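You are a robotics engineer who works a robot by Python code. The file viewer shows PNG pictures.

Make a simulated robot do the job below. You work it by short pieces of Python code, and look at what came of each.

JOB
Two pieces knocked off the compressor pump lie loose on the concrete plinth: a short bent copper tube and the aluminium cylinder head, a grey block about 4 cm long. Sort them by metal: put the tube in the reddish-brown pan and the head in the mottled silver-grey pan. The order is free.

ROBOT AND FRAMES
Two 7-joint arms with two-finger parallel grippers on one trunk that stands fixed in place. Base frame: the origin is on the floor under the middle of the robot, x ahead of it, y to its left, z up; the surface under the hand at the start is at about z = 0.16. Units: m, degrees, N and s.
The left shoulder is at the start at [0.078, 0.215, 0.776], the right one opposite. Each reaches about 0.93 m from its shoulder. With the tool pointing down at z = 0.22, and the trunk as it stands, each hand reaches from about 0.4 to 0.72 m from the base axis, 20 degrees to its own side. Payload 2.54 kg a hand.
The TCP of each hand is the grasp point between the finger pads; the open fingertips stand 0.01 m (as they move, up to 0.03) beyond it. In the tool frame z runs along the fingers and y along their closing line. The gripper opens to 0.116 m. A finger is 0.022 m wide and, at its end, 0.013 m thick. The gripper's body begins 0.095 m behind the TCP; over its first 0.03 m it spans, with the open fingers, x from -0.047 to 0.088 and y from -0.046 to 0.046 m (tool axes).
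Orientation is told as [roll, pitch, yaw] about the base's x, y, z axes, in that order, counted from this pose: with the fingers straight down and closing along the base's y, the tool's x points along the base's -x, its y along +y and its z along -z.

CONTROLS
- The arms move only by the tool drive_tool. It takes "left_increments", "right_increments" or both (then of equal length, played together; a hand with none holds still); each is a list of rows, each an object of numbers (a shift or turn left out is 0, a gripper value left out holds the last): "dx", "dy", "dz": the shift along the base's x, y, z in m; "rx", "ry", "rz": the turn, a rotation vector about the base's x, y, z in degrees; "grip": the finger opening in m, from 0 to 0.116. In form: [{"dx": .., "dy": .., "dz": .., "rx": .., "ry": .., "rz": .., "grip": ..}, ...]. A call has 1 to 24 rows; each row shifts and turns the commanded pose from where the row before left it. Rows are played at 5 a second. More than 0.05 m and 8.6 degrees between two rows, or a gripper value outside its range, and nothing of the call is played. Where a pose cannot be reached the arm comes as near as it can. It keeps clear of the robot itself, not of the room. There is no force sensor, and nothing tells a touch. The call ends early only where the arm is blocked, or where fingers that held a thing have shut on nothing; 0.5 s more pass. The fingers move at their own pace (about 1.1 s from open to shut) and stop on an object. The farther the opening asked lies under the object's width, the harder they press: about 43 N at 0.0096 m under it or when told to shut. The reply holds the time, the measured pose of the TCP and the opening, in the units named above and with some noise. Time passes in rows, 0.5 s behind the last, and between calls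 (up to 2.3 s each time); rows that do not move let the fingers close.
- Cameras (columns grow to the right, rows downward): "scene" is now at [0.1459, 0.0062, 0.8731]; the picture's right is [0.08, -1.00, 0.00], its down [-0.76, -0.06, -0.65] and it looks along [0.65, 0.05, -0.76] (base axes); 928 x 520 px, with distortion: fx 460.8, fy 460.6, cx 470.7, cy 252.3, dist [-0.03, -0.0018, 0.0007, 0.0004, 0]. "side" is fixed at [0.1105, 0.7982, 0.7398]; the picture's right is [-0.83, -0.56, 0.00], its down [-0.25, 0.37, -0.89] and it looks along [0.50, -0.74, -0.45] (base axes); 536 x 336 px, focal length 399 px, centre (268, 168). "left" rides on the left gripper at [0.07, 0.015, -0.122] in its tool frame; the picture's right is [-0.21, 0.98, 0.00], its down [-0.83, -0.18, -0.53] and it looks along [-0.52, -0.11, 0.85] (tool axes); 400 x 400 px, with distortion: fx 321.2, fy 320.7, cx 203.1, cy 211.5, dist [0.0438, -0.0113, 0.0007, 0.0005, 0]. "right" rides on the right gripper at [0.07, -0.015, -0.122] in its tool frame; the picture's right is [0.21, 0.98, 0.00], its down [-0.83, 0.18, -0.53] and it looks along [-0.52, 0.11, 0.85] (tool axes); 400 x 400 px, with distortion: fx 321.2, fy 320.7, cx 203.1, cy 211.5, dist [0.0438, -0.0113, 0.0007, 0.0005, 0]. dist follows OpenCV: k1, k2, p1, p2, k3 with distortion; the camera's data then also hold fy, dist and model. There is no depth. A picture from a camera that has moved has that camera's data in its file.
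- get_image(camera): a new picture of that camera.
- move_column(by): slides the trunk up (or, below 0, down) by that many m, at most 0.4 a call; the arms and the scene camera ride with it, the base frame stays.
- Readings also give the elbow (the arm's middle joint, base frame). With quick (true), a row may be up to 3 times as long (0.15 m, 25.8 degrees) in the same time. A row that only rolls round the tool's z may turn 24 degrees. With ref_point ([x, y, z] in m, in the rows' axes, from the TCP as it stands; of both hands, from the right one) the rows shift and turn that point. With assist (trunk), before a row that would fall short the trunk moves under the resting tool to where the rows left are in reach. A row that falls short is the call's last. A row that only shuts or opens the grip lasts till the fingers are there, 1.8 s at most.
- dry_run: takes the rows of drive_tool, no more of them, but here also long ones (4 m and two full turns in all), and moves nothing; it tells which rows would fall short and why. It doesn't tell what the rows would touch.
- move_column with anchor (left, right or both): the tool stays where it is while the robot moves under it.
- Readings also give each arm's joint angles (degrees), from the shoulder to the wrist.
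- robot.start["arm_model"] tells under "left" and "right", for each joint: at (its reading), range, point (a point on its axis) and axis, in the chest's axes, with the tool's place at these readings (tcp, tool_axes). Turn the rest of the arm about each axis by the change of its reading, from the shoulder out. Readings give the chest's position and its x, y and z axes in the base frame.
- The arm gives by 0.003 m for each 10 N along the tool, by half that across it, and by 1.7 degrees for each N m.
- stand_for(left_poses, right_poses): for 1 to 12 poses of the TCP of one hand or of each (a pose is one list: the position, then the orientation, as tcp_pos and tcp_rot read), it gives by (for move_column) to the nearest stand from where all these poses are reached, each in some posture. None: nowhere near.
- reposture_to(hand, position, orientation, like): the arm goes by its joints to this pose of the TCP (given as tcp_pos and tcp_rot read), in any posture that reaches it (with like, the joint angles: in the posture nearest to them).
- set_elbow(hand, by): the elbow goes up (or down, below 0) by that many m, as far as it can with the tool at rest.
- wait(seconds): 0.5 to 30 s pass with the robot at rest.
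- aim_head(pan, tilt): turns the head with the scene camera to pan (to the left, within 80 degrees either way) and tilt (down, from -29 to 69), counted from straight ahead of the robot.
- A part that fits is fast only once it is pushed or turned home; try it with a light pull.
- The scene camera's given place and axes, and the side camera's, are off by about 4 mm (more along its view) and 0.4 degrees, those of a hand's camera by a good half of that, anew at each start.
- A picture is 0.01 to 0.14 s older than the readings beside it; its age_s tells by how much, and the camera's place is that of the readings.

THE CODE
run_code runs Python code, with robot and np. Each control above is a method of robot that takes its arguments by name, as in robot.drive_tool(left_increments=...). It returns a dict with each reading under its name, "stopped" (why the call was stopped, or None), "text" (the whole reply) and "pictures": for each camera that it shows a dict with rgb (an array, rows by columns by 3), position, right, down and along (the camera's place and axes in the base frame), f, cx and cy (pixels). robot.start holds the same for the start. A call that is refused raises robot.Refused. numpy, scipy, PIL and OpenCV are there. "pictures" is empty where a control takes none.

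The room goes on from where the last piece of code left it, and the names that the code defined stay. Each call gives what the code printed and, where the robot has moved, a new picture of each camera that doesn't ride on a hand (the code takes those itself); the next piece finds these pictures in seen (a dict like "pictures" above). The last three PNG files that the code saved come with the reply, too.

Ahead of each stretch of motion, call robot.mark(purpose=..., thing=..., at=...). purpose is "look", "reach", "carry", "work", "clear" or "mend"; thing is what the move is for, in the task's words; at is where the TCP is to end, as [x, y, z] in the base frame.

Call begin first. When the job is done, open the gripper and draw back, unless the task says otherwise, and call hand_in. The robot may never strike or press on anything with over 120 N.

Request:
begin()

```text
The code runs in /workdir/runs/start0.
time: 0.0
left_tcp_pos: [0.496, 0.3391, 0.5729]
left_tcp_rot: [0.0, 0.0, 0.0]
left_width: 0.116
left_joint angles: [86.0, 69.3, -79.9, 108.3, 90.7, -96.4, 38.9]
left_elbow: [0.2188, 0.5342, 0.7702]
right_tcp_pos: [0.6313, -0.2138, 0.4815]
right_tcp_rot: [0.0, -0.1, 0.0]
right_width: 0.1159
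right_joint angles: [62.5, 33.4, -54.8, 79.4, 63.5, -103.1, 35.8]
right_elbow: [0.3497, -0.3922, 0.6433]
trunk travel left (down, up): [-0.013, 0.276]
chest position: [0.0481, -0.0002, 0.7756]
chest axes: [[1.0, -0.0002, 0.0], [0.0002, 1.0, 0.0], [0.0, 0.0, 1.0]]
head pan, tilt: [4.6, 49.6]
at 0 s; pictures: scene, side
```

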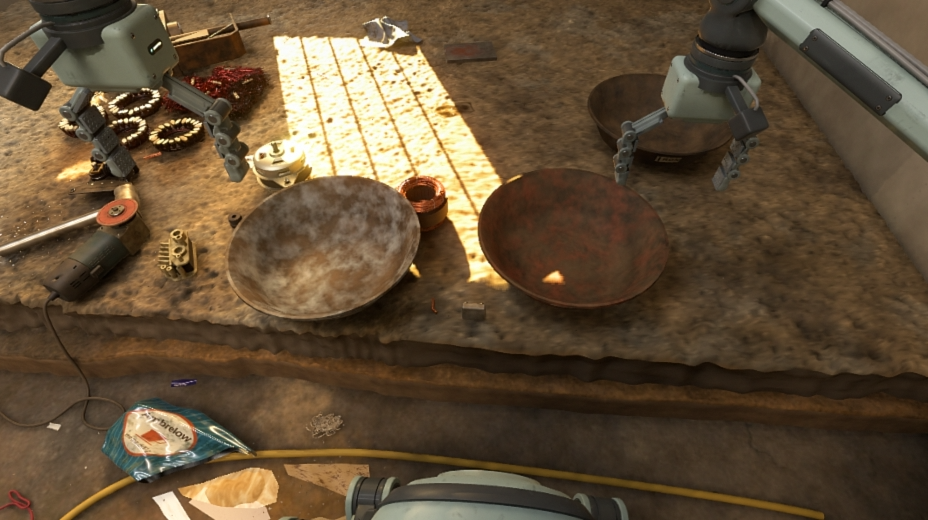

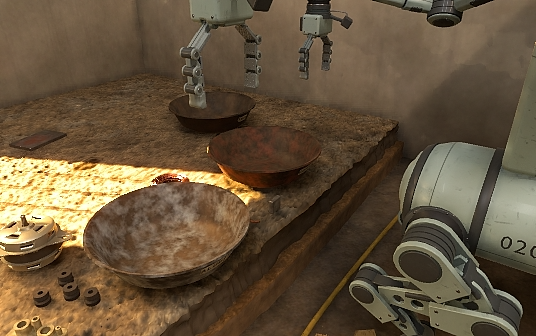

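```python
from PIL import Image
import cv2
S=robot.start
print(S.keys())
P=S['pictures']
for k,p in P.items(): print(k,{a:b for a,b in p.items() if a!='rgb'})
def crop(p,box,s,name):
    im=Image.fromarray(p['rgb']).crop(box); im=im.resize((im.width*s,im.height*s),Image.BICUBIC); im.save(name)
crop(P['scene'],(390,240,550,360),7,'a.png')
L=robot.get_image(camera='left');R=robot.get_image(camera='right')
print(L.keys())
l=L['pictures']['left'];r=R['pictures']['right']
Image.fromarray(np.hstack([l['rgb'],r['rgb']])).resize((1600,800),Image.BICUBIC).save('b.png')
crop(P['side'],(200,150,330,260),8,'c.png')
print({a:b for a,b in l.items() if a!='rgb'})
print(S['arm_model'])
```

```text
dict_keys(['stopped', 'text', 'time', 'left_tcp_pos', 'left_tcp_rot', 'left_width', 'left_joint angles', 'left_elbow', 'right_tcp_pos', 'right_tcp_rot', 'right_width', 'right_joint angles', 'right_elbow', 'trunk travel left (down, up)', 'chest position', 'chest axes', 'head pan, tilt', 'pictures', 'arm_model'])
scene {'position': array([0.1459, 0.0062, 0.8731]), 'right': array([ 0.0801, -0.9968,  0.    ]), 'down': array([-0.7592, -0.061 , -0.648 ]), 'along': array([ 0.6459,  0.0519, -0.7616]), 'f': 460.8, 'cx': 470.7, 'cy': 252.3, 'fy': 460.6, 'dist': array([-0.03  , -0.0018,  0.0007,  0.0004,  0.    ]), 'model': 'radial', 'age_s': 0.023}
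right {'position': array([ 0.5606, -0.2294,  0.6026]), 'right': array([-2.135e-01,  9.769e-01, -7.000e-04]), 'down': array([0.826 , 0.1809, 0.5338]), 'along': array([ 0.5216,  0.1135, -0.8456]), 'f': 321.2, 'cx': 203.1, 'cy': 211.5, 'fy': 320.7, 'dist': array([ 0.0438, -0.0113,  0.0007,  0.0005,  0.    ]), 'model': 'radial', 'age_s': 0.017}
left {'position': array([0.426 , 0.3538, 0.6948]), 'right': array([2.147e-01, 9.767e-01, 8.000e-04]), 'down': array([ 0.8256, -0.182 ,  0.534 ]), 'along': array([ 0.5217, -0.114 , -0.8454]), 'f': 321.2, 'cx': 203.1, 'cy': 211.5, 'fy': 320.7, 'dist': array([ 0.0438, -0.0113,  0.0007,  0.0005,  0.    ]), 'model': 'radial', 'age_s': 0.018}
side {'position': array([0.1105, 0.7982, 0.7398]), 'right': array([-0.8288, -0.5595,  0.    ]), 'down': array([-0.2498,  0.37  , -0.8948]), 'along': array([ 0.5006, -0.7417, -0.4464]), 'f': 398.7, 'cx': 268.0, 'cy': 168.0, 'age_s': 0.085}
dict_keys(['stopped', 'text', 'taken', 'pictures'])
{'position': array([0.426 , 0.3538, 0.6948]), 'right': array([2.147e-01, 9.767e-01, 8.000e-04]), 'down': array([ 0.8256, -0.182 ,  0.534 ]), 'along': array([ 0.5217, -0.114 , -0.8454]), 'f': 321.2, 'cx': 203.1, 'cy': 211.5, 'fy': 320.7, 'dist': array([ 0.0438, -0.0113,  0.0007,  0.0005,  0.    ]), 'model': 'radial', 'age_s': 0.018}
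{'left': {'at': [85.96, 69.35, -79.86, 108.33, 90.65, -96.42, 38.94], 'range': [[-66.0, 170.0], [-23.0, 147.0], [-147.0, 147.0], [2.0, 144.0], [-164.0, 164.0], [-115.0, 115.0], [-172.0, 172.0]], 'point': [[0.03, 0.1506, 0.0], [0.03, 0.215, 0.0], [0.0669, 0.3133, -0.0026], [0.1718, 0.5356, -0.0065], [0.2684, 0.4833, 0.006], [0.4472, 0.339, 0.0321], [0.4473, 0.339, -0.0229]], 'axis': [[0.0, -1.0, 0.0], [0.0705, 0.0, 0.9975], [-0.3518, -0.9357, 0.0249], [0.0949, -0.0621, -0.9936], [-0.7733, 0.6239, -0.1128], [-0.6279, -0.7783, 0.0002], [-0.0007, 0.0007, 1.0]], 'slides': [False, False, False, False, False, False, False], 'tcp': [0.4474, 0.3388, -0.2029], 'tool_axes': [[-1.0, -0.0007, -0.0007], [-0.0007, 1.0, -0.0007], [0.0007, -0.0007, -1.0]]}, 'right': {'at': [62.47, 33.43, -54.8, 79.4, 63.45, -103.12, 35.76], 'range': [[-66.0, 170.0], [-23.0, 147.0], [-147.0, 147.0], [2.0, 144.0], [-164.0, 164.0], [-115.0, 115.0], [-172.0, 172.0]], 'point': [[0.03, -0.1506, 0.0], [0.03, -0.215, 0.0], [0.1077, -0.2728, -0.0405], [0.3023, -0.3942, -0.1289], [0.4004, -0.3456, -0.1129], [0.5832, -0.214, -0.0605], [0.5832, -0.2141, -0.1155]], 'axis': [[0.0, -1.0, 0.0], [-0.4622, 0.0, -0.8868], [0.7401, -0.5509, -0.3857], [0.0961, -0.4811, 0.8714], [0.7904, 0.569, 0.227], [0.5842, -0.8116, 0.0004], [0.0003, -0.0003, -1.0]], 'slides': [False, False, False, False, False, False, False], 'tcp': [0.5832, -0.2141, -0.2955], 'tool_axes': [[-1.0, 0.0002, -0.0003], [0.0002, 1.0, -0.0003], [0.0003, -0.0003, -1.0]]}}
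at 0 s; pictures: a.png, b.png, c.png
```

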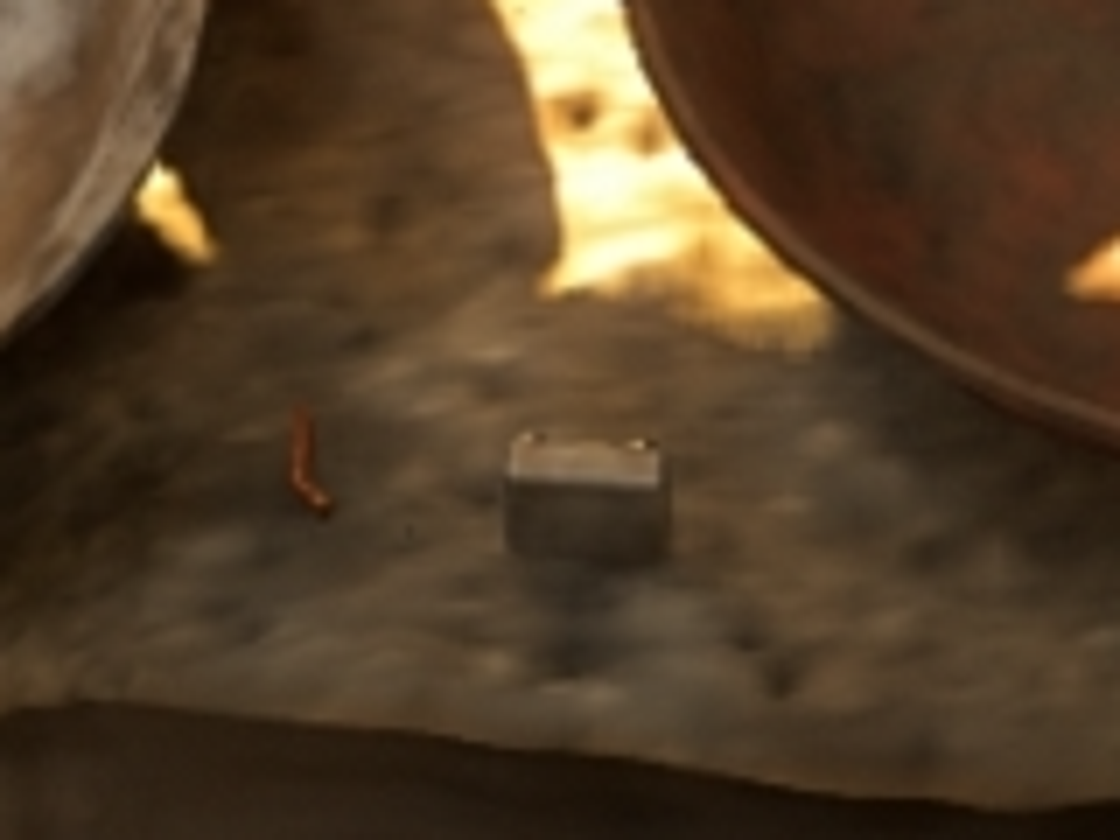

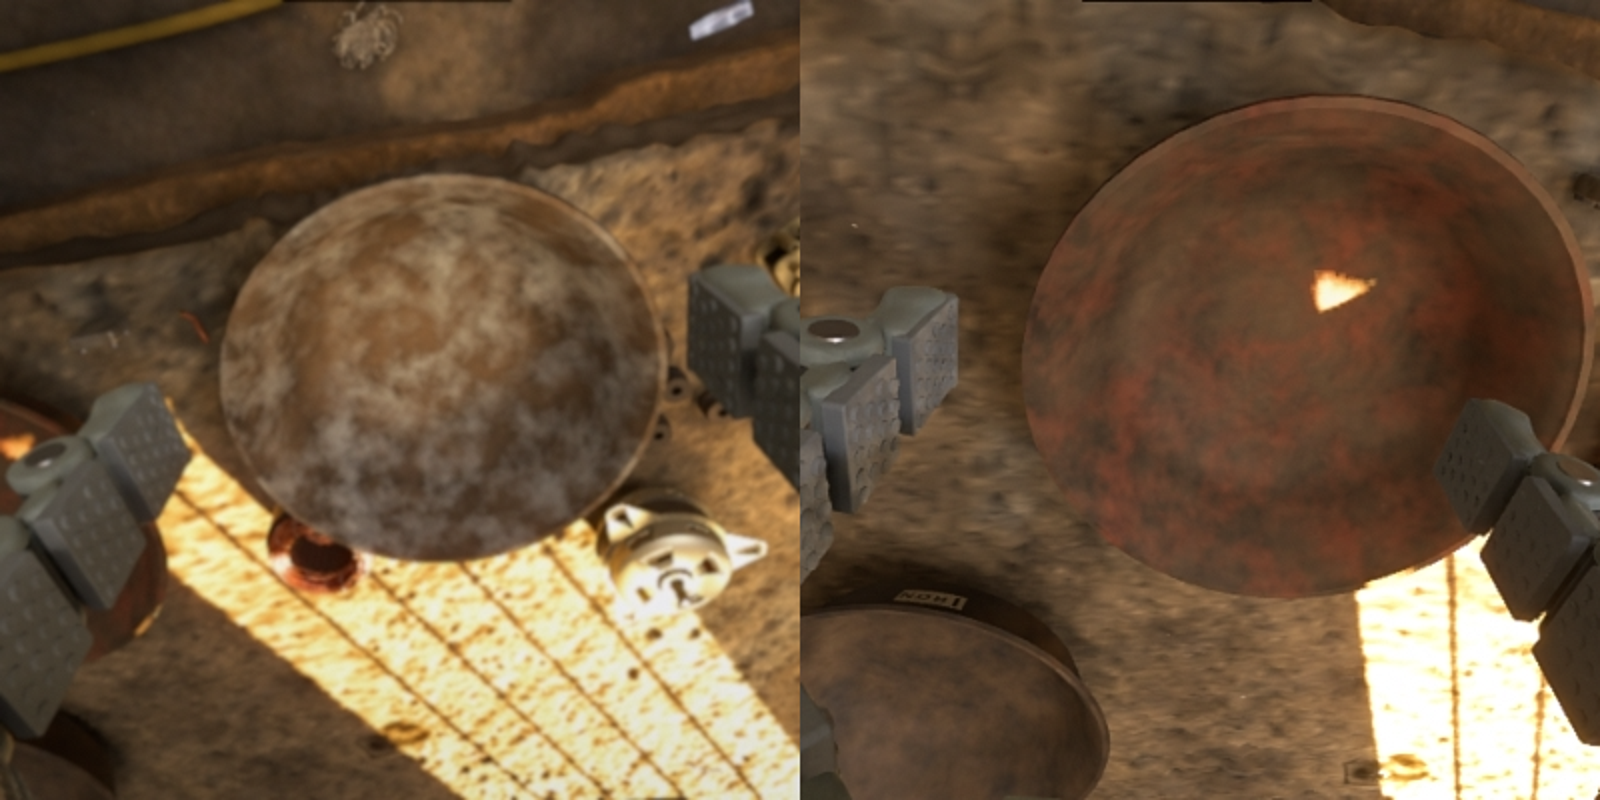

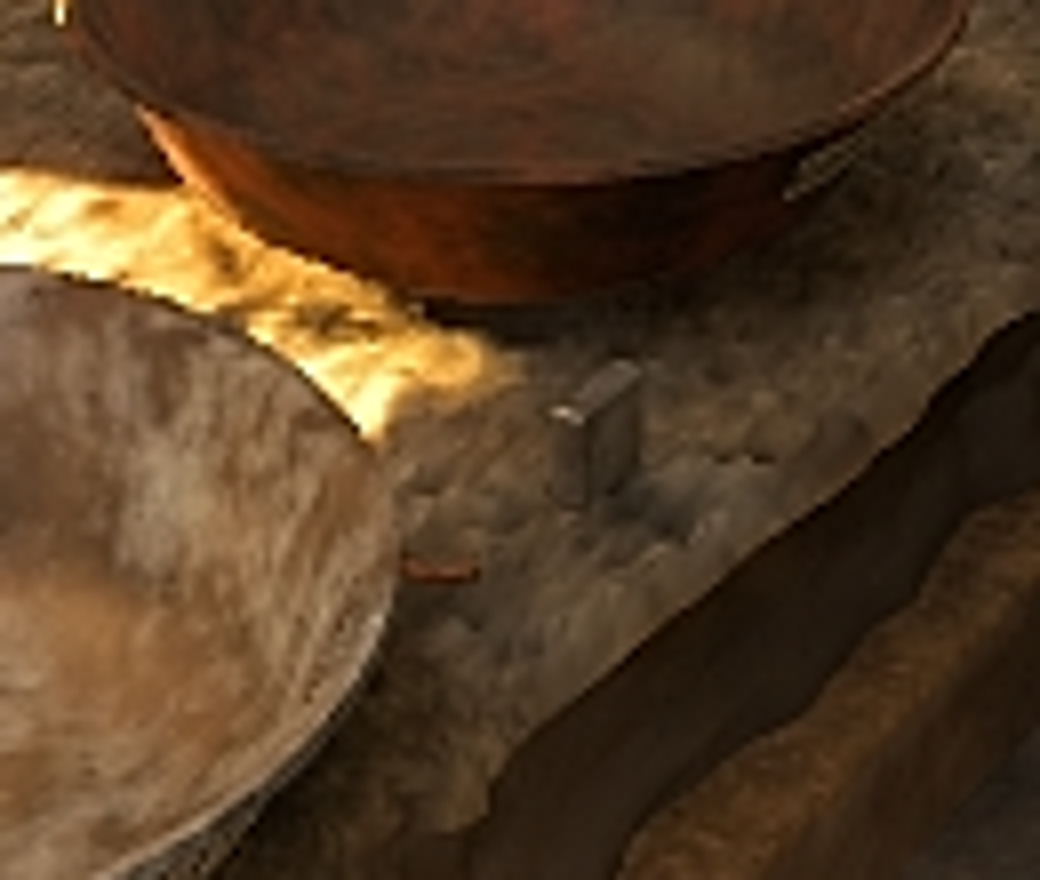

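```python
def ray(p,u,v):
    if 'dist' in p:
        K=np.array([[p['f'],0,p['cx']],[0,p['fy'],p['cy']],[0,0,1]])
        x,y=cv2.undistortPoints(np.array([[[u,v]]],float),K,np.array(p['dist'],float))[0,0]
    else: x,y=(u-p['cx'])/p['f'],(v-p['cy'])/p['f']
    d=x*np.array(p['right'])+y*np.array(p['down'])+np.array(p['along'])
    return np.array(p['position']),d/np.linalg.norm(d)
def onz(p,u,v,z):
    o,d=ray(p,u,v); return o+d*(z-o[2])/d[2]
def proj(p,X):
    X=np.atleast_2d(X)-np.array(p['position'])
    c=np.stack([X@p['right'],X@p['down'],X@p['along']],1)
    K=np.array([[p['f'],0,p['cx']],[0,p.get('fy',p['f']),p['cy']],[0,0,1]])
    return cv2.projectPoints(c,np.zeros(3),np.zeros(3),K,np.array(p.get('dist',np.zeros(5)),float))[0][:,0]
def tri(*obs):
    A=np.zeros((3,3));b=np.zeros(3);rs=[]
    for p,u,v in obs:
        o,d=ray(p,u,v);M=np.eye(3)-np.outer(d,d);A+=M;b+=M@o;rs.append((o,M))
    X=np.linalg.solve(A,b)
    return X.round(4),[round(float(np.linalg.norm(M@(X-o))),4) for o,M in rs]
def avg(cam,n=8):
    ps=[robot.get_image(camera=cam)['pictures'][cam] for i in range(n)]
    p=dict(ps[-1]);p['rgb']=np.mean([q['rgb'] for q in ps],0).round().astype(np.uint8);return p
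def crop(p,box,s,name=None,gain=1.0):
    a=np.clip(p['rgb'].astype(float)*gain,0,255).astype(np.uint8)
    im=Image.fromarray(a).crop(box); im=im.resize((im.width*s,im.height*s),Image.BICUBIC)
    if name: im.save(name)
    return im
sc=avg('scene');sd=avg('side');l0=avg('left');r0=avg('right')
crop(sc,(420,285,500,330),14,'a.png',1.8)
crop(sd,(240,185,295,235),18,'b.png',1.8)
crop(l0,(25,140,115,190),12,'c.png',1.8)
```

```text
at 0 s; pictures: a.png, b.png, c.png
```

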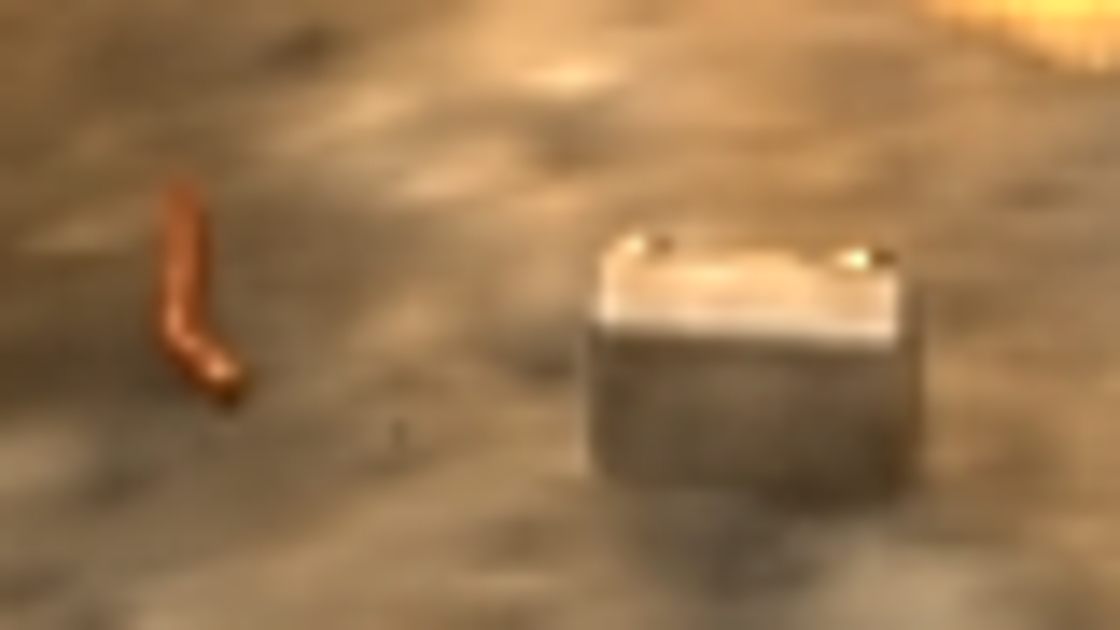

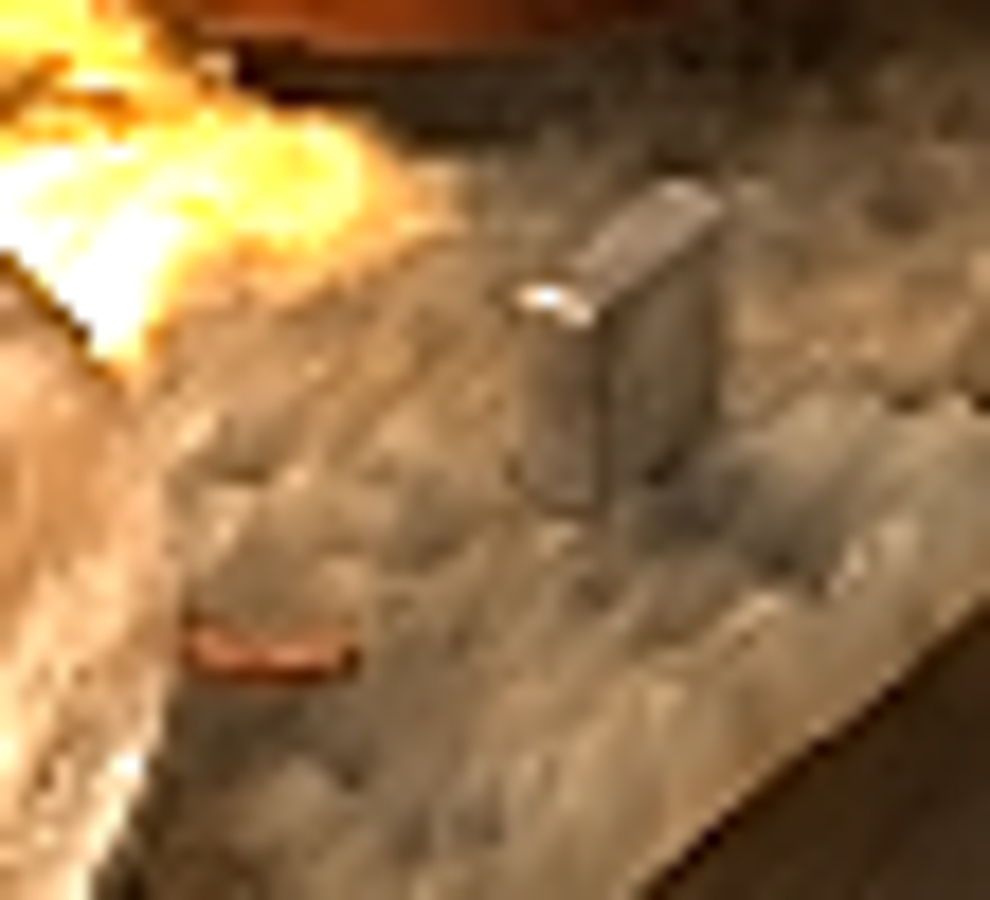

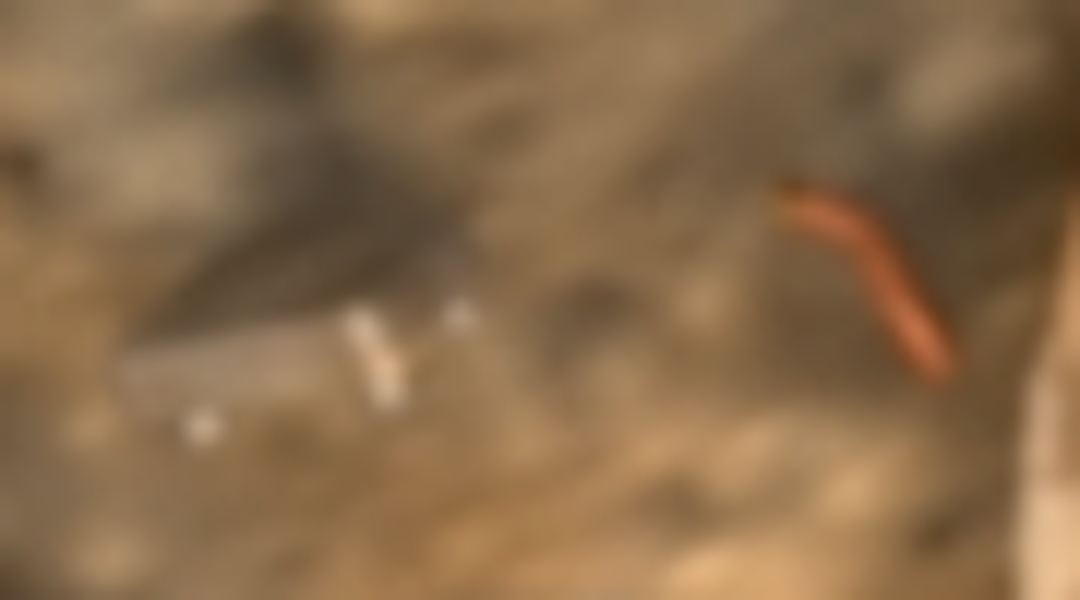

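```python
def SC(x,y): return (sc,420+x/14-.5,285+y/14-.5)
def SD(x,y): return (sd,240+x/18-.5,185+y/18-.5)
def LL(x,y): return (l0,25+x/12-.5,140+y/12-.5)
print('tube near end',tri(SC(232,392),SD(352,658),LL(785,203)),tri(SC(232,392),LL(785,203)))
print('tube bend',tri(SC(180,330),LL(860,232)))
print('tube far',tri(SC(183,188),LL(940,372)))
print('head top near left',tri(SC(595,328),SD(598,322),LL(355,312)))
print('head top near right',tri(SC(915,340),SD(725,205),LL(112,360)))
print('head top far left',tri(SC(600,262),SD(530,298),LL(385,378)))
print('head bottom near left',tri(SC(597,480),SD(598,518)))
print('head bottom near right',tri(SC(910,495),SD(720,405)))
from scipy.optimize import least_squares
def rim(obs):
    def res(q):
        return [np.hypot(*(onz(p,u,v,q[2])[:2]-q[:2]))-q[3] for p,u,v in obs]
    r=least_squares(res,[.65,0,.24,.16]);return r.x.round(4),np.abs(r.fun).max()
print('silver',rim([(sc,227,260),(sc,420,228),(sc,340,176),(sc,305,320),(sc,260,203),(sd,83,235),(sd,250,215),(sd,175,183),(sd,150,275),(l0,110,185),(l0,333,185),(l0,220,87),(l0,220,281)]))
print('red',rim([(sc,478,225),(sc,668,250),(sc,560,168),(sc,585,307),(sd,207,150),(sd,322,147),(sd,265,126),(sd,265,173),(r0,111,185),(r0,270,47),(r0,250,298),(r0,397,160)]))
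print('stator',tri((sc,421,190),(l0,160,277)))
crop(sc,(200,130,760,360),3,'a.png',1.3)
```

```text
tube near end (array([0.6014, 0.1085, 0.1628]), [0.0029, 0.0039, 0.0038]) (array([0.6035, 0.1077, 0.1543]), [0.0014, 0.0014])
tube bend (array([0.6111, 0.1161, 0.1547]), [0.0026, 0.0026])
tube far (array([0.6353, 0.1188, 0.1533]), [0.002, 0.002])
head top near left (array([0.5928, 0.0594, 0.1965]), [0.0025, 0.0036, 0.0036])
head top near right (array([0.5948, 0.0204, 0.195 ]), [0.0032, 0.005, 0.0055])
head top far left (array([0.6032, 0.0596, 0.1969]), [0.0029, 0.0043, 0.0032])
head bottom near left (array([0.5926, 0.0578, 0.1641]), [0.0029, 0.0029])
head bottom near right (array([0.5965, 0.0176, 0.1607]), [0.0035, 0.0035])
silver (array([0.6878, 0.3195, 0.2516, 0.1735]), np.float64(0.007085758436014916))
red (array([ 0.7484, -0.1304,  0.2518,  0.175 ]), np.float64(0.004066789132561588))
stator (array([0.8591, 0.1695, 0.2182]), [0.0042, 0.0042])
at 0 s; pictures: a.png
```

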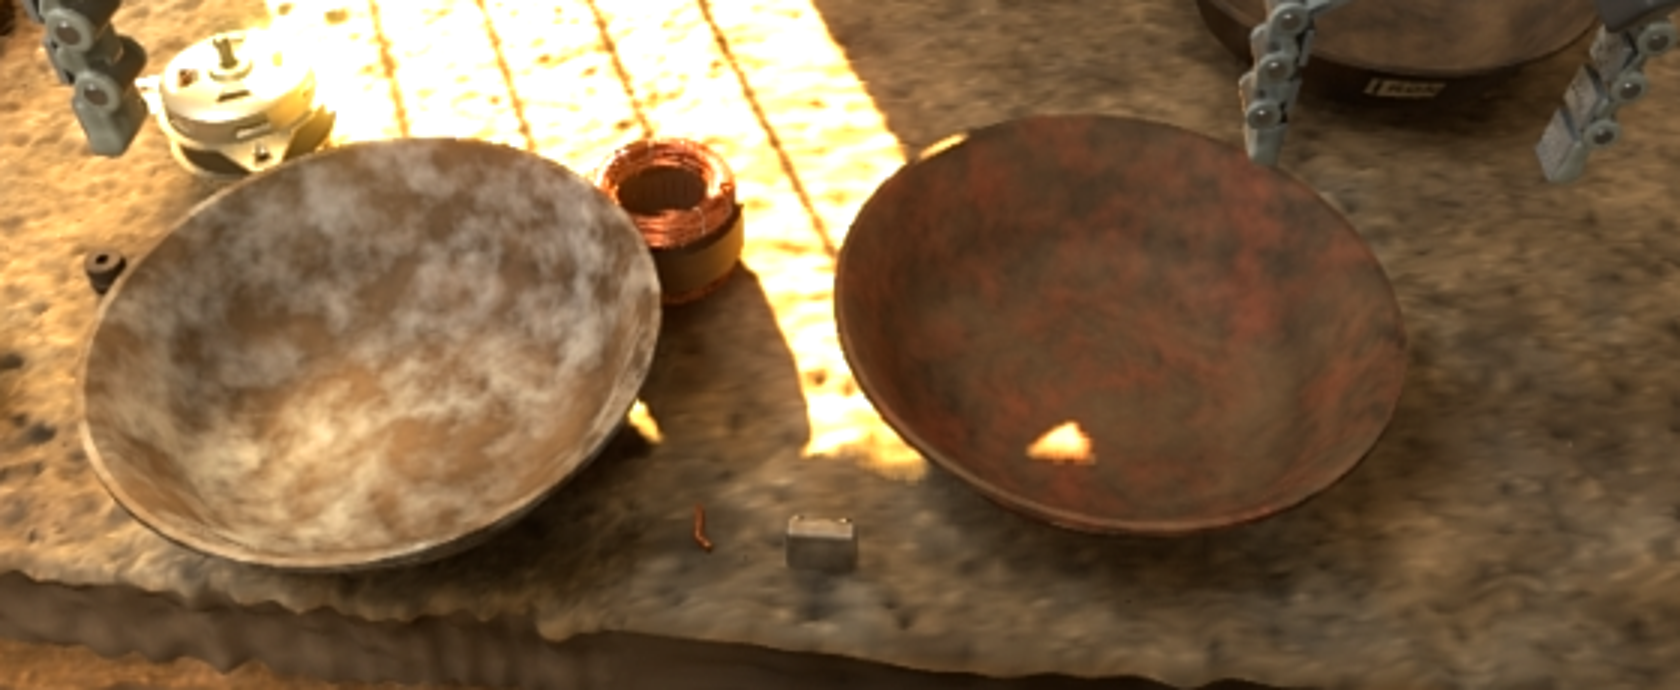

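```python
from scipy.spatial.transform import Rotation as Rot, Slerp
R0=np.diag([-1.,1,-1])
def Rm(rpy): return Rot.from_euler('xyz',rpy,degrees=True)
def toolR(rpy): return Rm(rpy).as_matrix()@R0
st=dict(S)
def dry(hand,poses):
    p=np.array(st[hand+'_tcp_pos']);r=Rm(st[hand+'_tcp_rot']);rows=[]
    for q in poses:
        d=np.array(q[:3])-p;r2=Rm(q[3:6]);rv=(r2*r.inv()).as_rotvec(degrees=True)
        rows.append(dict(zip(['dx','dy','dz','rx','ry','rz'],map(float,[*d,*rv]))));p=np.array(q[:3]);r=r2
    print(robot.dry_run(**{hand+'_increments':rows})['text'])
dry('left',[[.565,.039,.29,0,-20,3],[.595,.039,.195,0,-20,3],[.59,.05,.31,0,-20,3],[.67,.30,.31,0,-20,3],[.68,.32,.2,0,-20,3]])
for pt in (12,15,18):
    dry('right',[[.59,.113,.28,0,-pt,8],[.62,.117,.19,0,-pt,8],[.60,.11,.30,0,-pt,8],[.70,-.1,.30,0,-20,8],[.72,-.13,.2,0,-20,8]])
crop(sd,(170,0,370,120),6,'a.png',1.3)
crop(sc,(590,20,790,210),5,'b.png',1.3)
Image.fromarray(np.hstack([l0['rgb'][110:330],r0['rgb'][110:330]])).resize((2000,550),Image.BICUBIC).save('c.png')
```

```text
every row is in reach
every row is in reach
every row is in reach
every row is in reach
at 0 s; pictures: scene, side, a.png, b.png, c.png
```

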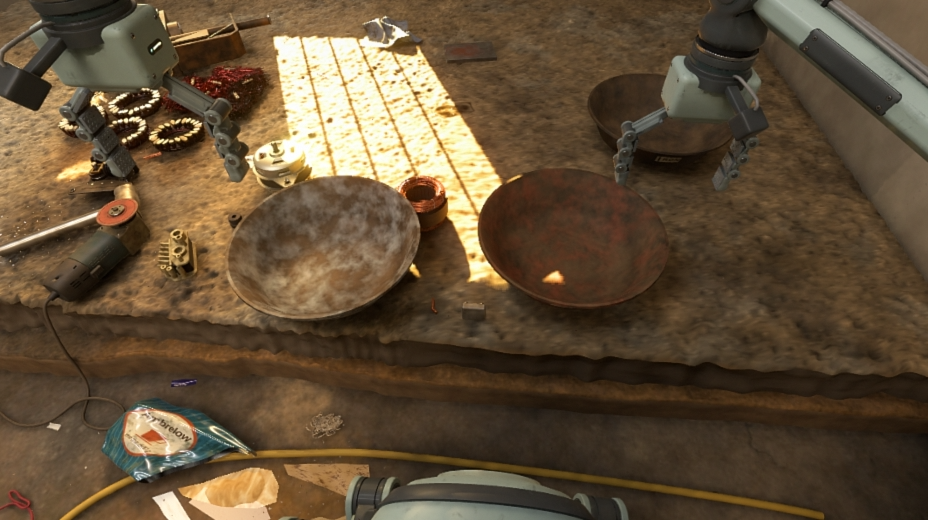

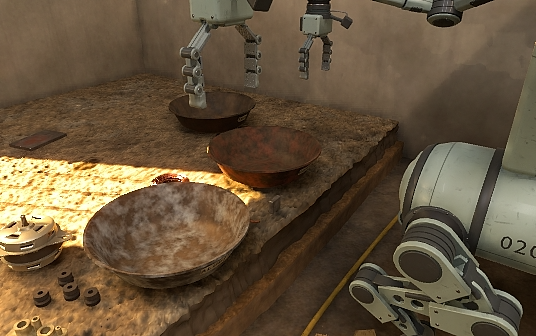

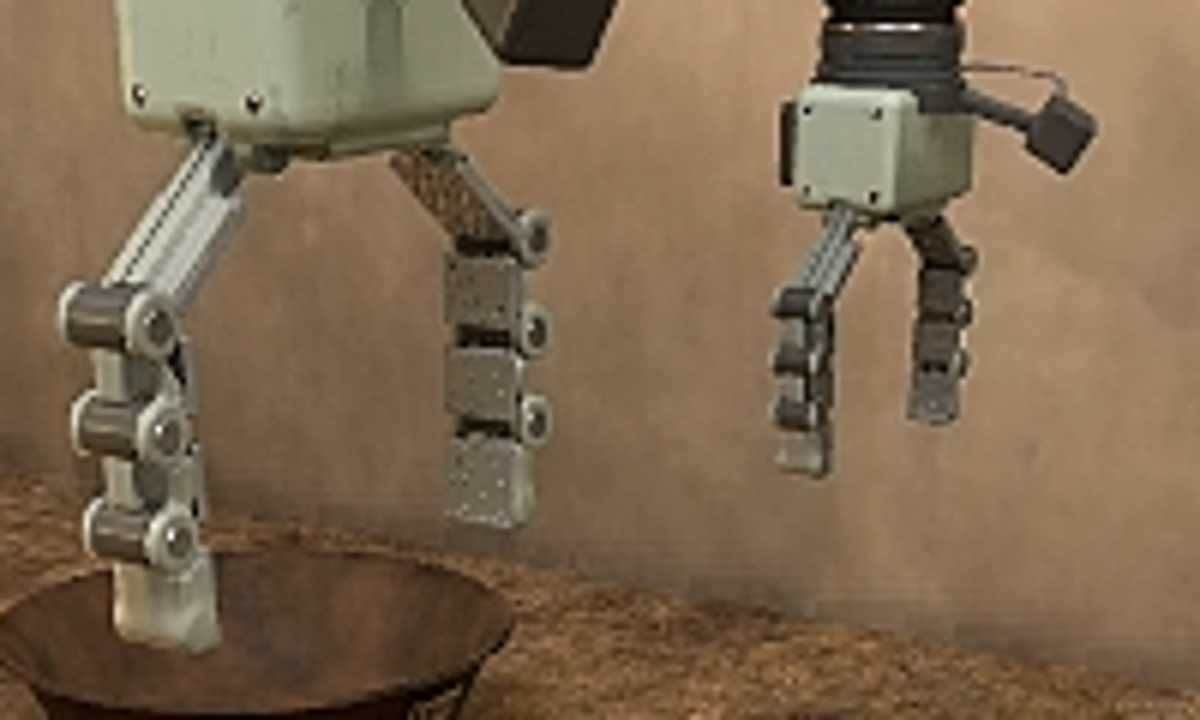

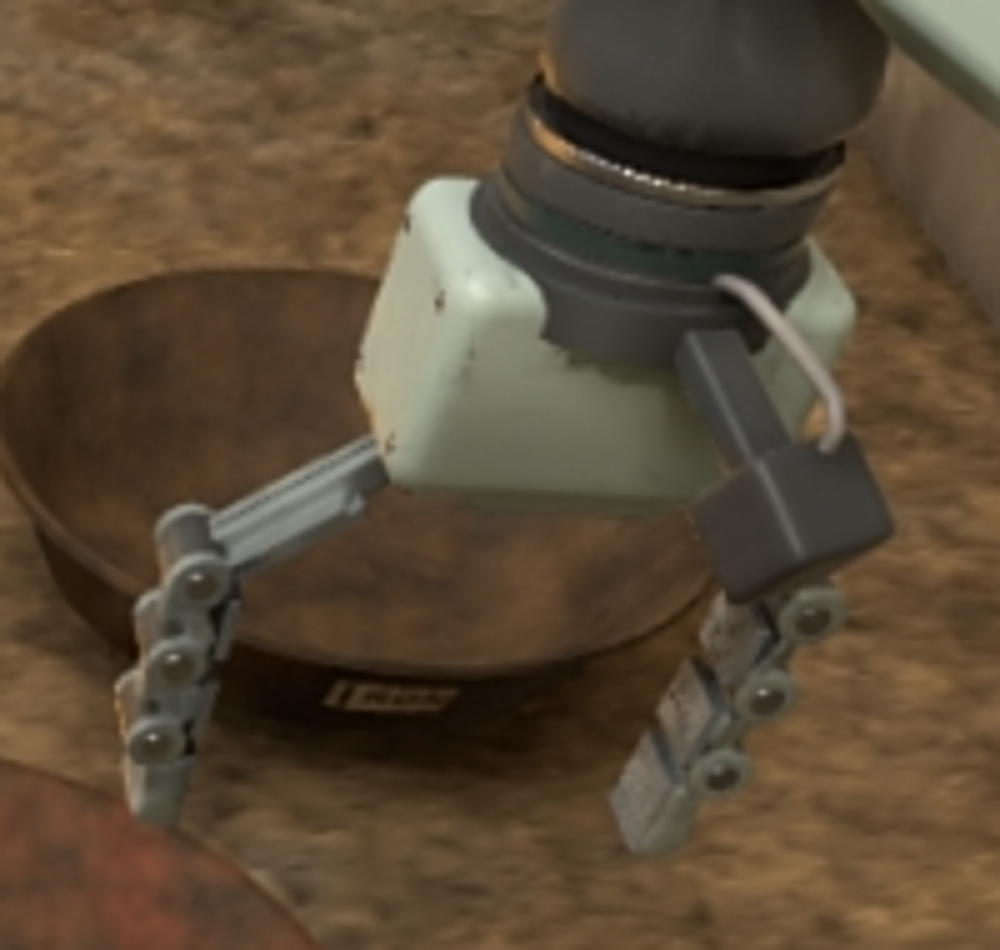

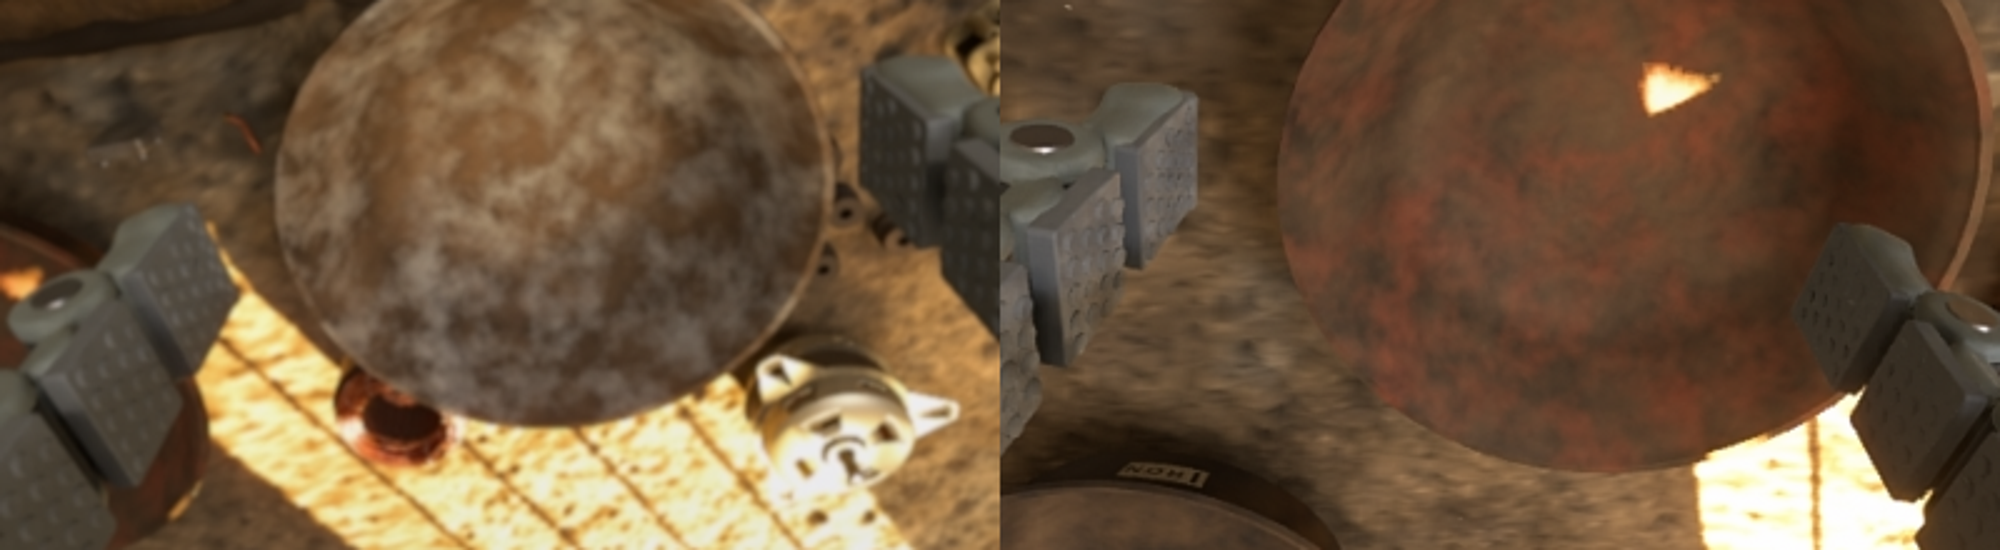

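```python
cmd={h:(np.array(S[h+'_tcp_pos']),Rm(S[h+'_tcp_rot'])) for h in('left','right')}
def bez(ctrl,n=400):
    from math import comb
    c=np.array(ctrl,float);t=np.linspace(0,1,n)[:,None];k=len(c)-1
    return sum(comb(k,i)*t**i*(1-t)**(k-i)*c[i] for i in range(k+1))
def plan(hand,ctrl,rpy,n,grip=None,g0=None):
    p0,r0_=cmd[hand]
    pts=bez([p0]+list(ctrl));s=np.r_[0,np.cumsum(np.linalg.norm(np.diff(pts,axis=0),axis=1))]
    t=np.linspace(0,1,n+1);e=0.75*(1-np.cos(np.pi*t))/2+0.25*t
    Pp=np.stack([np.interp(e*s[-1],s,pts[:,i]) for i in range(3)],1)
    r1=Rm(rpy);Rs=Slerp([0,1],Rot.concatenate([r0_,r1]))(np.clip(e,0,1))
    rows=[]
    for i in range(n):
        d=Pp[i+1]-Pp[i];rv=(Rs[i+1]*Rs[i].inv()).as_rotvec(degrees=True)
        row=dict(zip(['dx','dy','dz','rx','ry','rz'],map(float,[*d,*rv])))
        if grip is not None and i>=(g0 or 0): row['grip']=float(grip)
        rows.append(row)
    return rows,Pp,r1
log=[]
def go(hand,ctrl,rpy,n,grip=None,g0=None,extra=[]):
    global st
    rows,Pp,r1=plan(hand,ctrl,rpy,n,grip,g0)
    st=robot.drive_tool(**{hand+'_increments':rows+extra})
    cmd[hand]=(Pp[-1],r1);log.append(st)
    print(st['stopped'],st['text'])
    return st
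rpyH=[0,-12,1]
zH=toolR(rpyH)[:,2]
pre=np.array([0.600,0.039,0.168])-zH*(0.025+0.07)
print(pre)
ctrl=[[.55,.06,.40],pre]
rows,Pp,_=plan('left',ctrl,rpyH,16,0.068,3);print(Pp.round(3))
print(robot.dry_run(left_increments=rows)['text'])
robot.mark(purpose='reach',thing='aluminium cylinder head',at=[0.595,0.039,0.193])
go('left',ctrl,rpyH,16,0.068,3)
l1=avg('left');sc1=avg('scene');sd1=avg('side');st1=st
crop(l1,(0,0,400,400),3,'a.png',1.4)
crop(sd1,(220,110,340,230),8,'b.png',1.5)
crop(sc1,(400,210,550,340),7,'c.png',1.5)
```

```text
[0.5802514  0.03865529 0.26092402]
[[0.496 0.339 0.573]
 [0.498 0.33  0.568]
 [0.5   0.317 0.559]
 [0.504 0.298 0.546]
 [0.509 0.275 0.531]
 [0.514 0.248 0.513]
 [0.521 0.219 0.491]
 [0.528 0.189 0.468]
 [0.535 0.159 0.442]
 [0.542 0.131 0.415]
 [0.55  0.105 0.387]
 [0.557 0.083 0.359]
 [0.564 0.065 0.332]
 [0.57  0.053 0.307]
 [0.575 0.045 0.287]
 [0.578 0.04  0.271]
 [0.58  0.039 0.261]]
every row is in reach
None time: 3.6
left_tcp_pos: [0.5785, 0.0396, 0.2601]
left_tcp_rot: [0.3, -11.7, 0.8]
left_width: 0.0681
left_joint angles: [61.1, 19.5, -95.2, 77.2, 53.7, -65.8, 68.5]
left_elbow: [0.3723, 0.3128, 0.6084]
right_tcp_pos: [0.6313, -0.2138, 0.4815]
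right_tcp_rot: [0.0, -0.1, 0.0]
right_width: 0.1159
right_joint angles: [62.4, 33.4, -54.8, 79.4, 63.4, -103.1, 35.8]
right_elbow: [0.3528, -0.3946, 0.6477]
left joints allow a turn about the tool's z of: [250.0, -140.0]
trunk travel left (down, up): [-0.013, 0.276]
chest position: [0.0481, -0.0002, 0.7758]
chest axes: [[1.0, 0.0, 0.0], [0.0, 1.0, 0.0], [0.0, 0.0, 1.0]]
head pan, tilt: [4.6, 49.6]
at 4 s; pictures: scene, side, a.png, b.png, c.png
```

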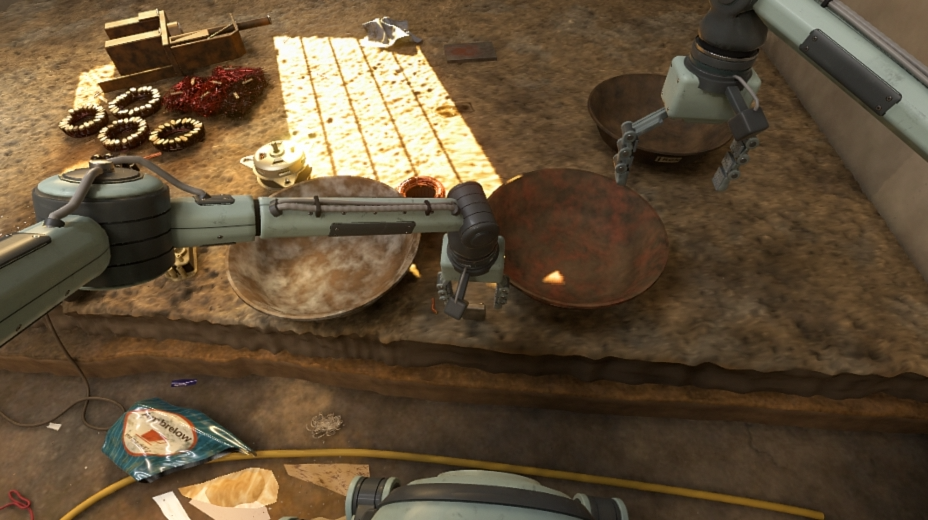

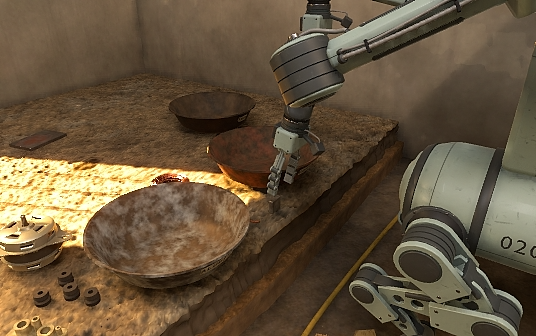

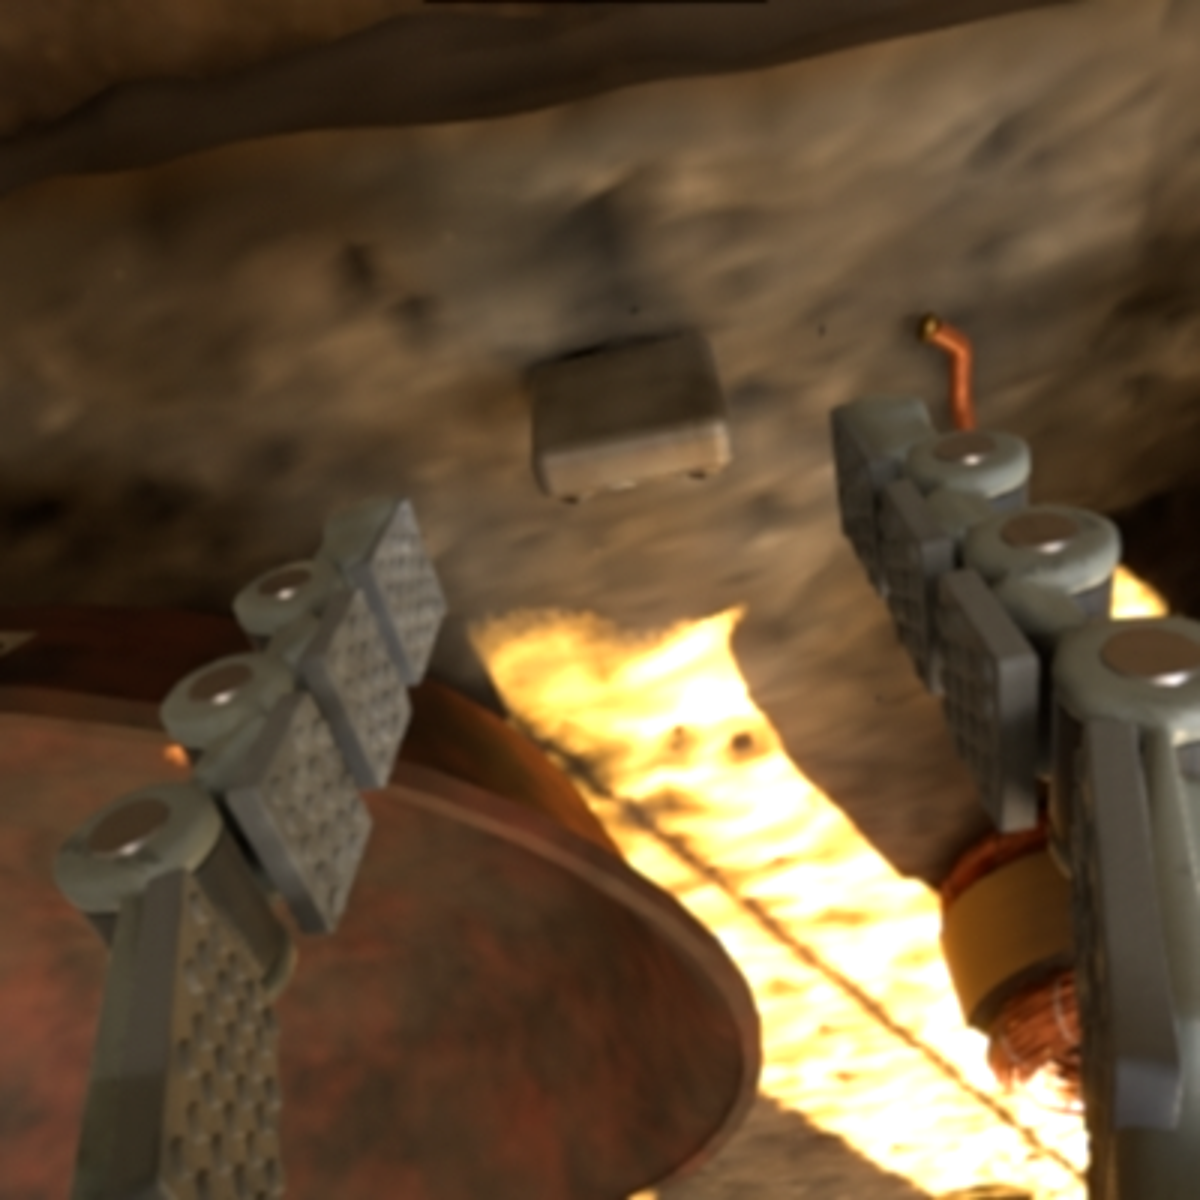

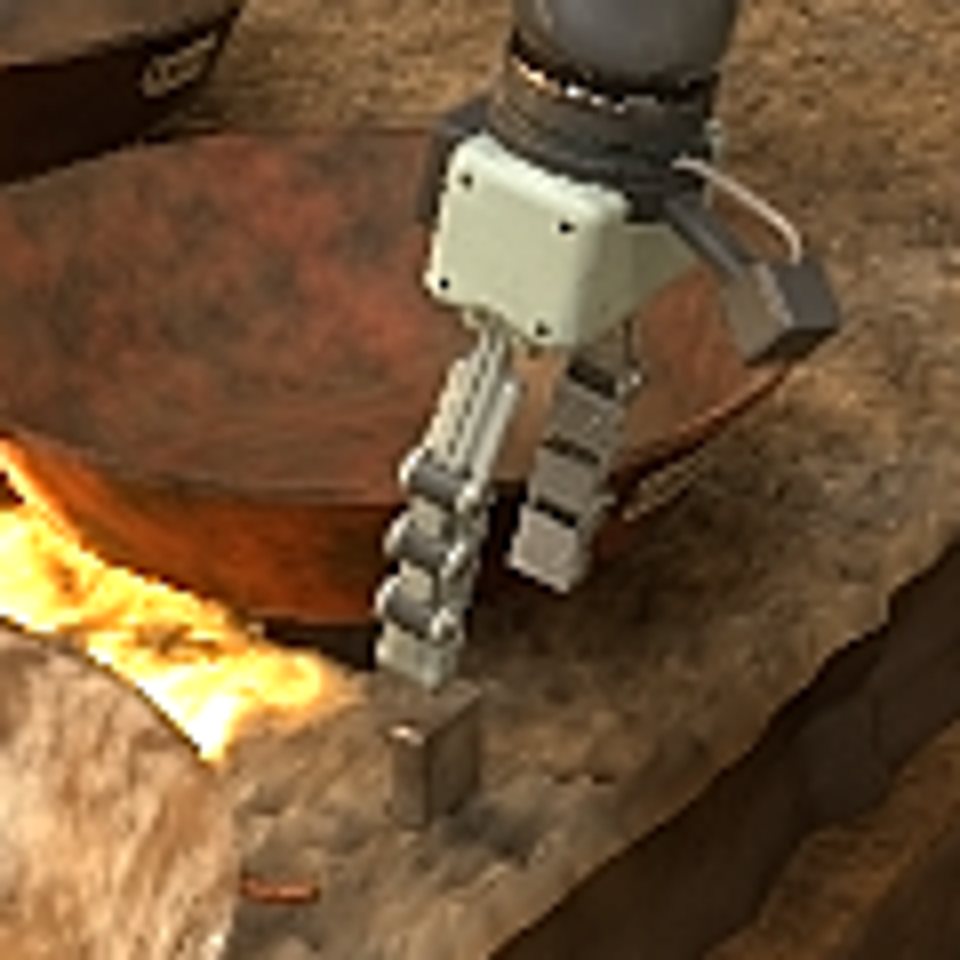

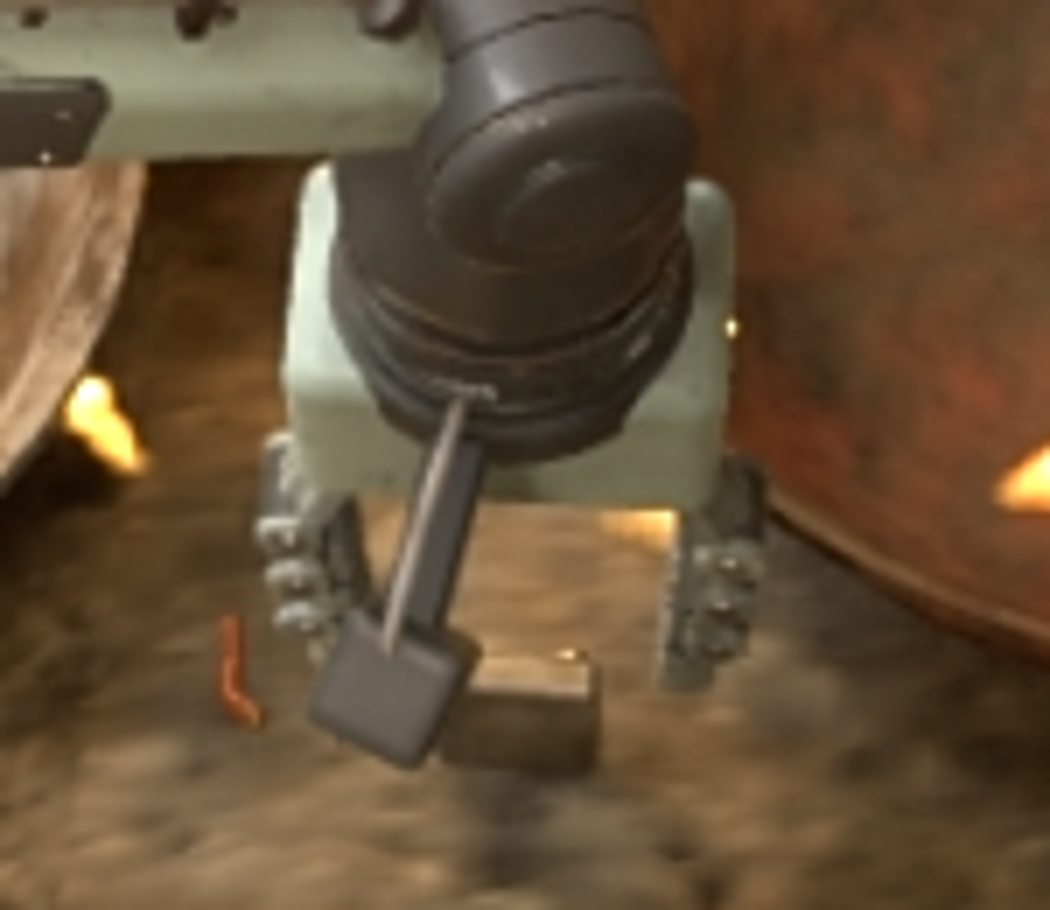

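```python
def L1(x,y): return (l1,x/3-.5,y/3-.5)
for nm,o in dict(tnl=[L1(727,418),LL(355,312),SC(595,328),SD(598,322)],tnr=[L1(535,457),LL(112,360),SC(915,340),SD(725,205)],tfl=[L1(728,465),LL(385,378),SC(600,262),SD(530,298)],
   tn=[L1(930,326),LL(785,203),SC(232,392),SD(352,658)],tb=[L1(961,350),LL(860,232),SC(180,330)]).items():
    print(nm,tri(*o),tri(*o[:2]))
print('bnl',tri(L1(706,330),SC(597,480),SD(598,518)),onz(*L1(706,330),.16))
print('bnr',tri(L1(532,366),SC(910,495),SD(720,405)),onz(*L1(532,366),.16))
def intool(p,s,h,u,v,y):
    R=toolR(s[h+'_tcp_rot']);o,d=ray(p,u,v);o=R.T@(o-s[h+'_tcp_pos']);d=R.T@d
    return (o+d*(y-o[1])/d[1]).round(4)
for xy,sg in (((408,499),-1),((446,608),-1),((833,410),1),((842,530),1)):
    print(intool(l1,st1,'left',*L1(*xy)[1:],sg*.034))
for xy,sg in (((197,207),-1),((241,295),-1),((862,68),1),((862,186),1)):
    print(intool(l0,S,'left',xy[0]/2.5-.5,110+xy[1]/2.5-.5,sg*.058))
for xy,sg in (((1198,94),-1),((1197,205),-1),((1838,225),1),((1793,313),1)):
    print(intool(r0,S,'right',(xy[0]-1000)/2.5-.5,110+xy[1]/2.5-.5,sg*.058))
def SD1(x,y): return (sd1,220+x/8-.5,110+y/8-.5)
for xy,y in (((510,565),-.034),((565,592),-.034)):
    print('side',intool(sd1,st1,'left',*SD1(*xy)[1:],y))
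print(l1['position'],toolR(st1['left_tcp_rot']).T@(l1['position']-st1['left_tcp_pos']))
```

```text
tnl (array([0.5921, 0.0608, 0.198 ]), [0.0019, 0.0031, 0.004, 0.0031]) (array([0.592 , 0.063 , 0.1973]), [0.0012, 0.0012])
tnr (array([0.5944, 0.0215, 0.1957]), [0.0015, 0.005, 0.0043, 0.0049]) (array([0.5936, 0.0237, 0.1936]), [0.0021, 0.0021])
tfl (array([0.6029, 0.0605, 0.1979]), [0.0014, 0.0031, 0.0038, 0.0038]) (array([0.6024, 0.0622, 0.1975]), [0.0016, 0.0016])
tn (array([0.6005, 0.1098, 0.1646]), [0.0017, 0.0033, 0.0043, 0.0033]) (array([0.6004, 0.1121, 0.1634]), [0.0012, 0.0012])
tb (array([0.6094, 0.1179, 0.1601]), [0.0026, 0.0029, 0.0036]) (array([0.6082, 0.1199, 0.1618]), [0.0019, 0.0019])
bnl (array([0.5909, 0.0601, 0.1659]), [0.0026, 0.0037, 0.003]) [0.59308234 0.06290033 0.16      ]
bnr (array([0.5943, 0.02  , 0.1619]), [0.0032, 0.0037, 0.0044]) [0.59296595 0.02236281 0.16      ]
[ 0.0086 -0.034   0.0296]
[-0.0129 -0.034   0.0288]
[0.018  0.034  0.0059]
[-0.0016  0.034   0.0083]
[ 0.0111 -0.058   0.0109]
[-0.0098 -0.058   0.0112]
[ 0.018   0.058  -0.0031]
[-0.0021  0.058  -0.004 ]
[ 0.0083 -0.058   0.0142]
[-0.0145 -0.058   0.0143]
[0.0117 0.058  0.0053]
[-0.0085  0.058   0.0054]
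side [-0.0133 -0.034   0.0223]
side [ 0.0082 -0.034   0.0218]
[0.4876 0.0519 0.365 ] [ 0.06756212  0.01420194 -0.12104451]
at 4 s; pictures: none, as the robot has not moved
```

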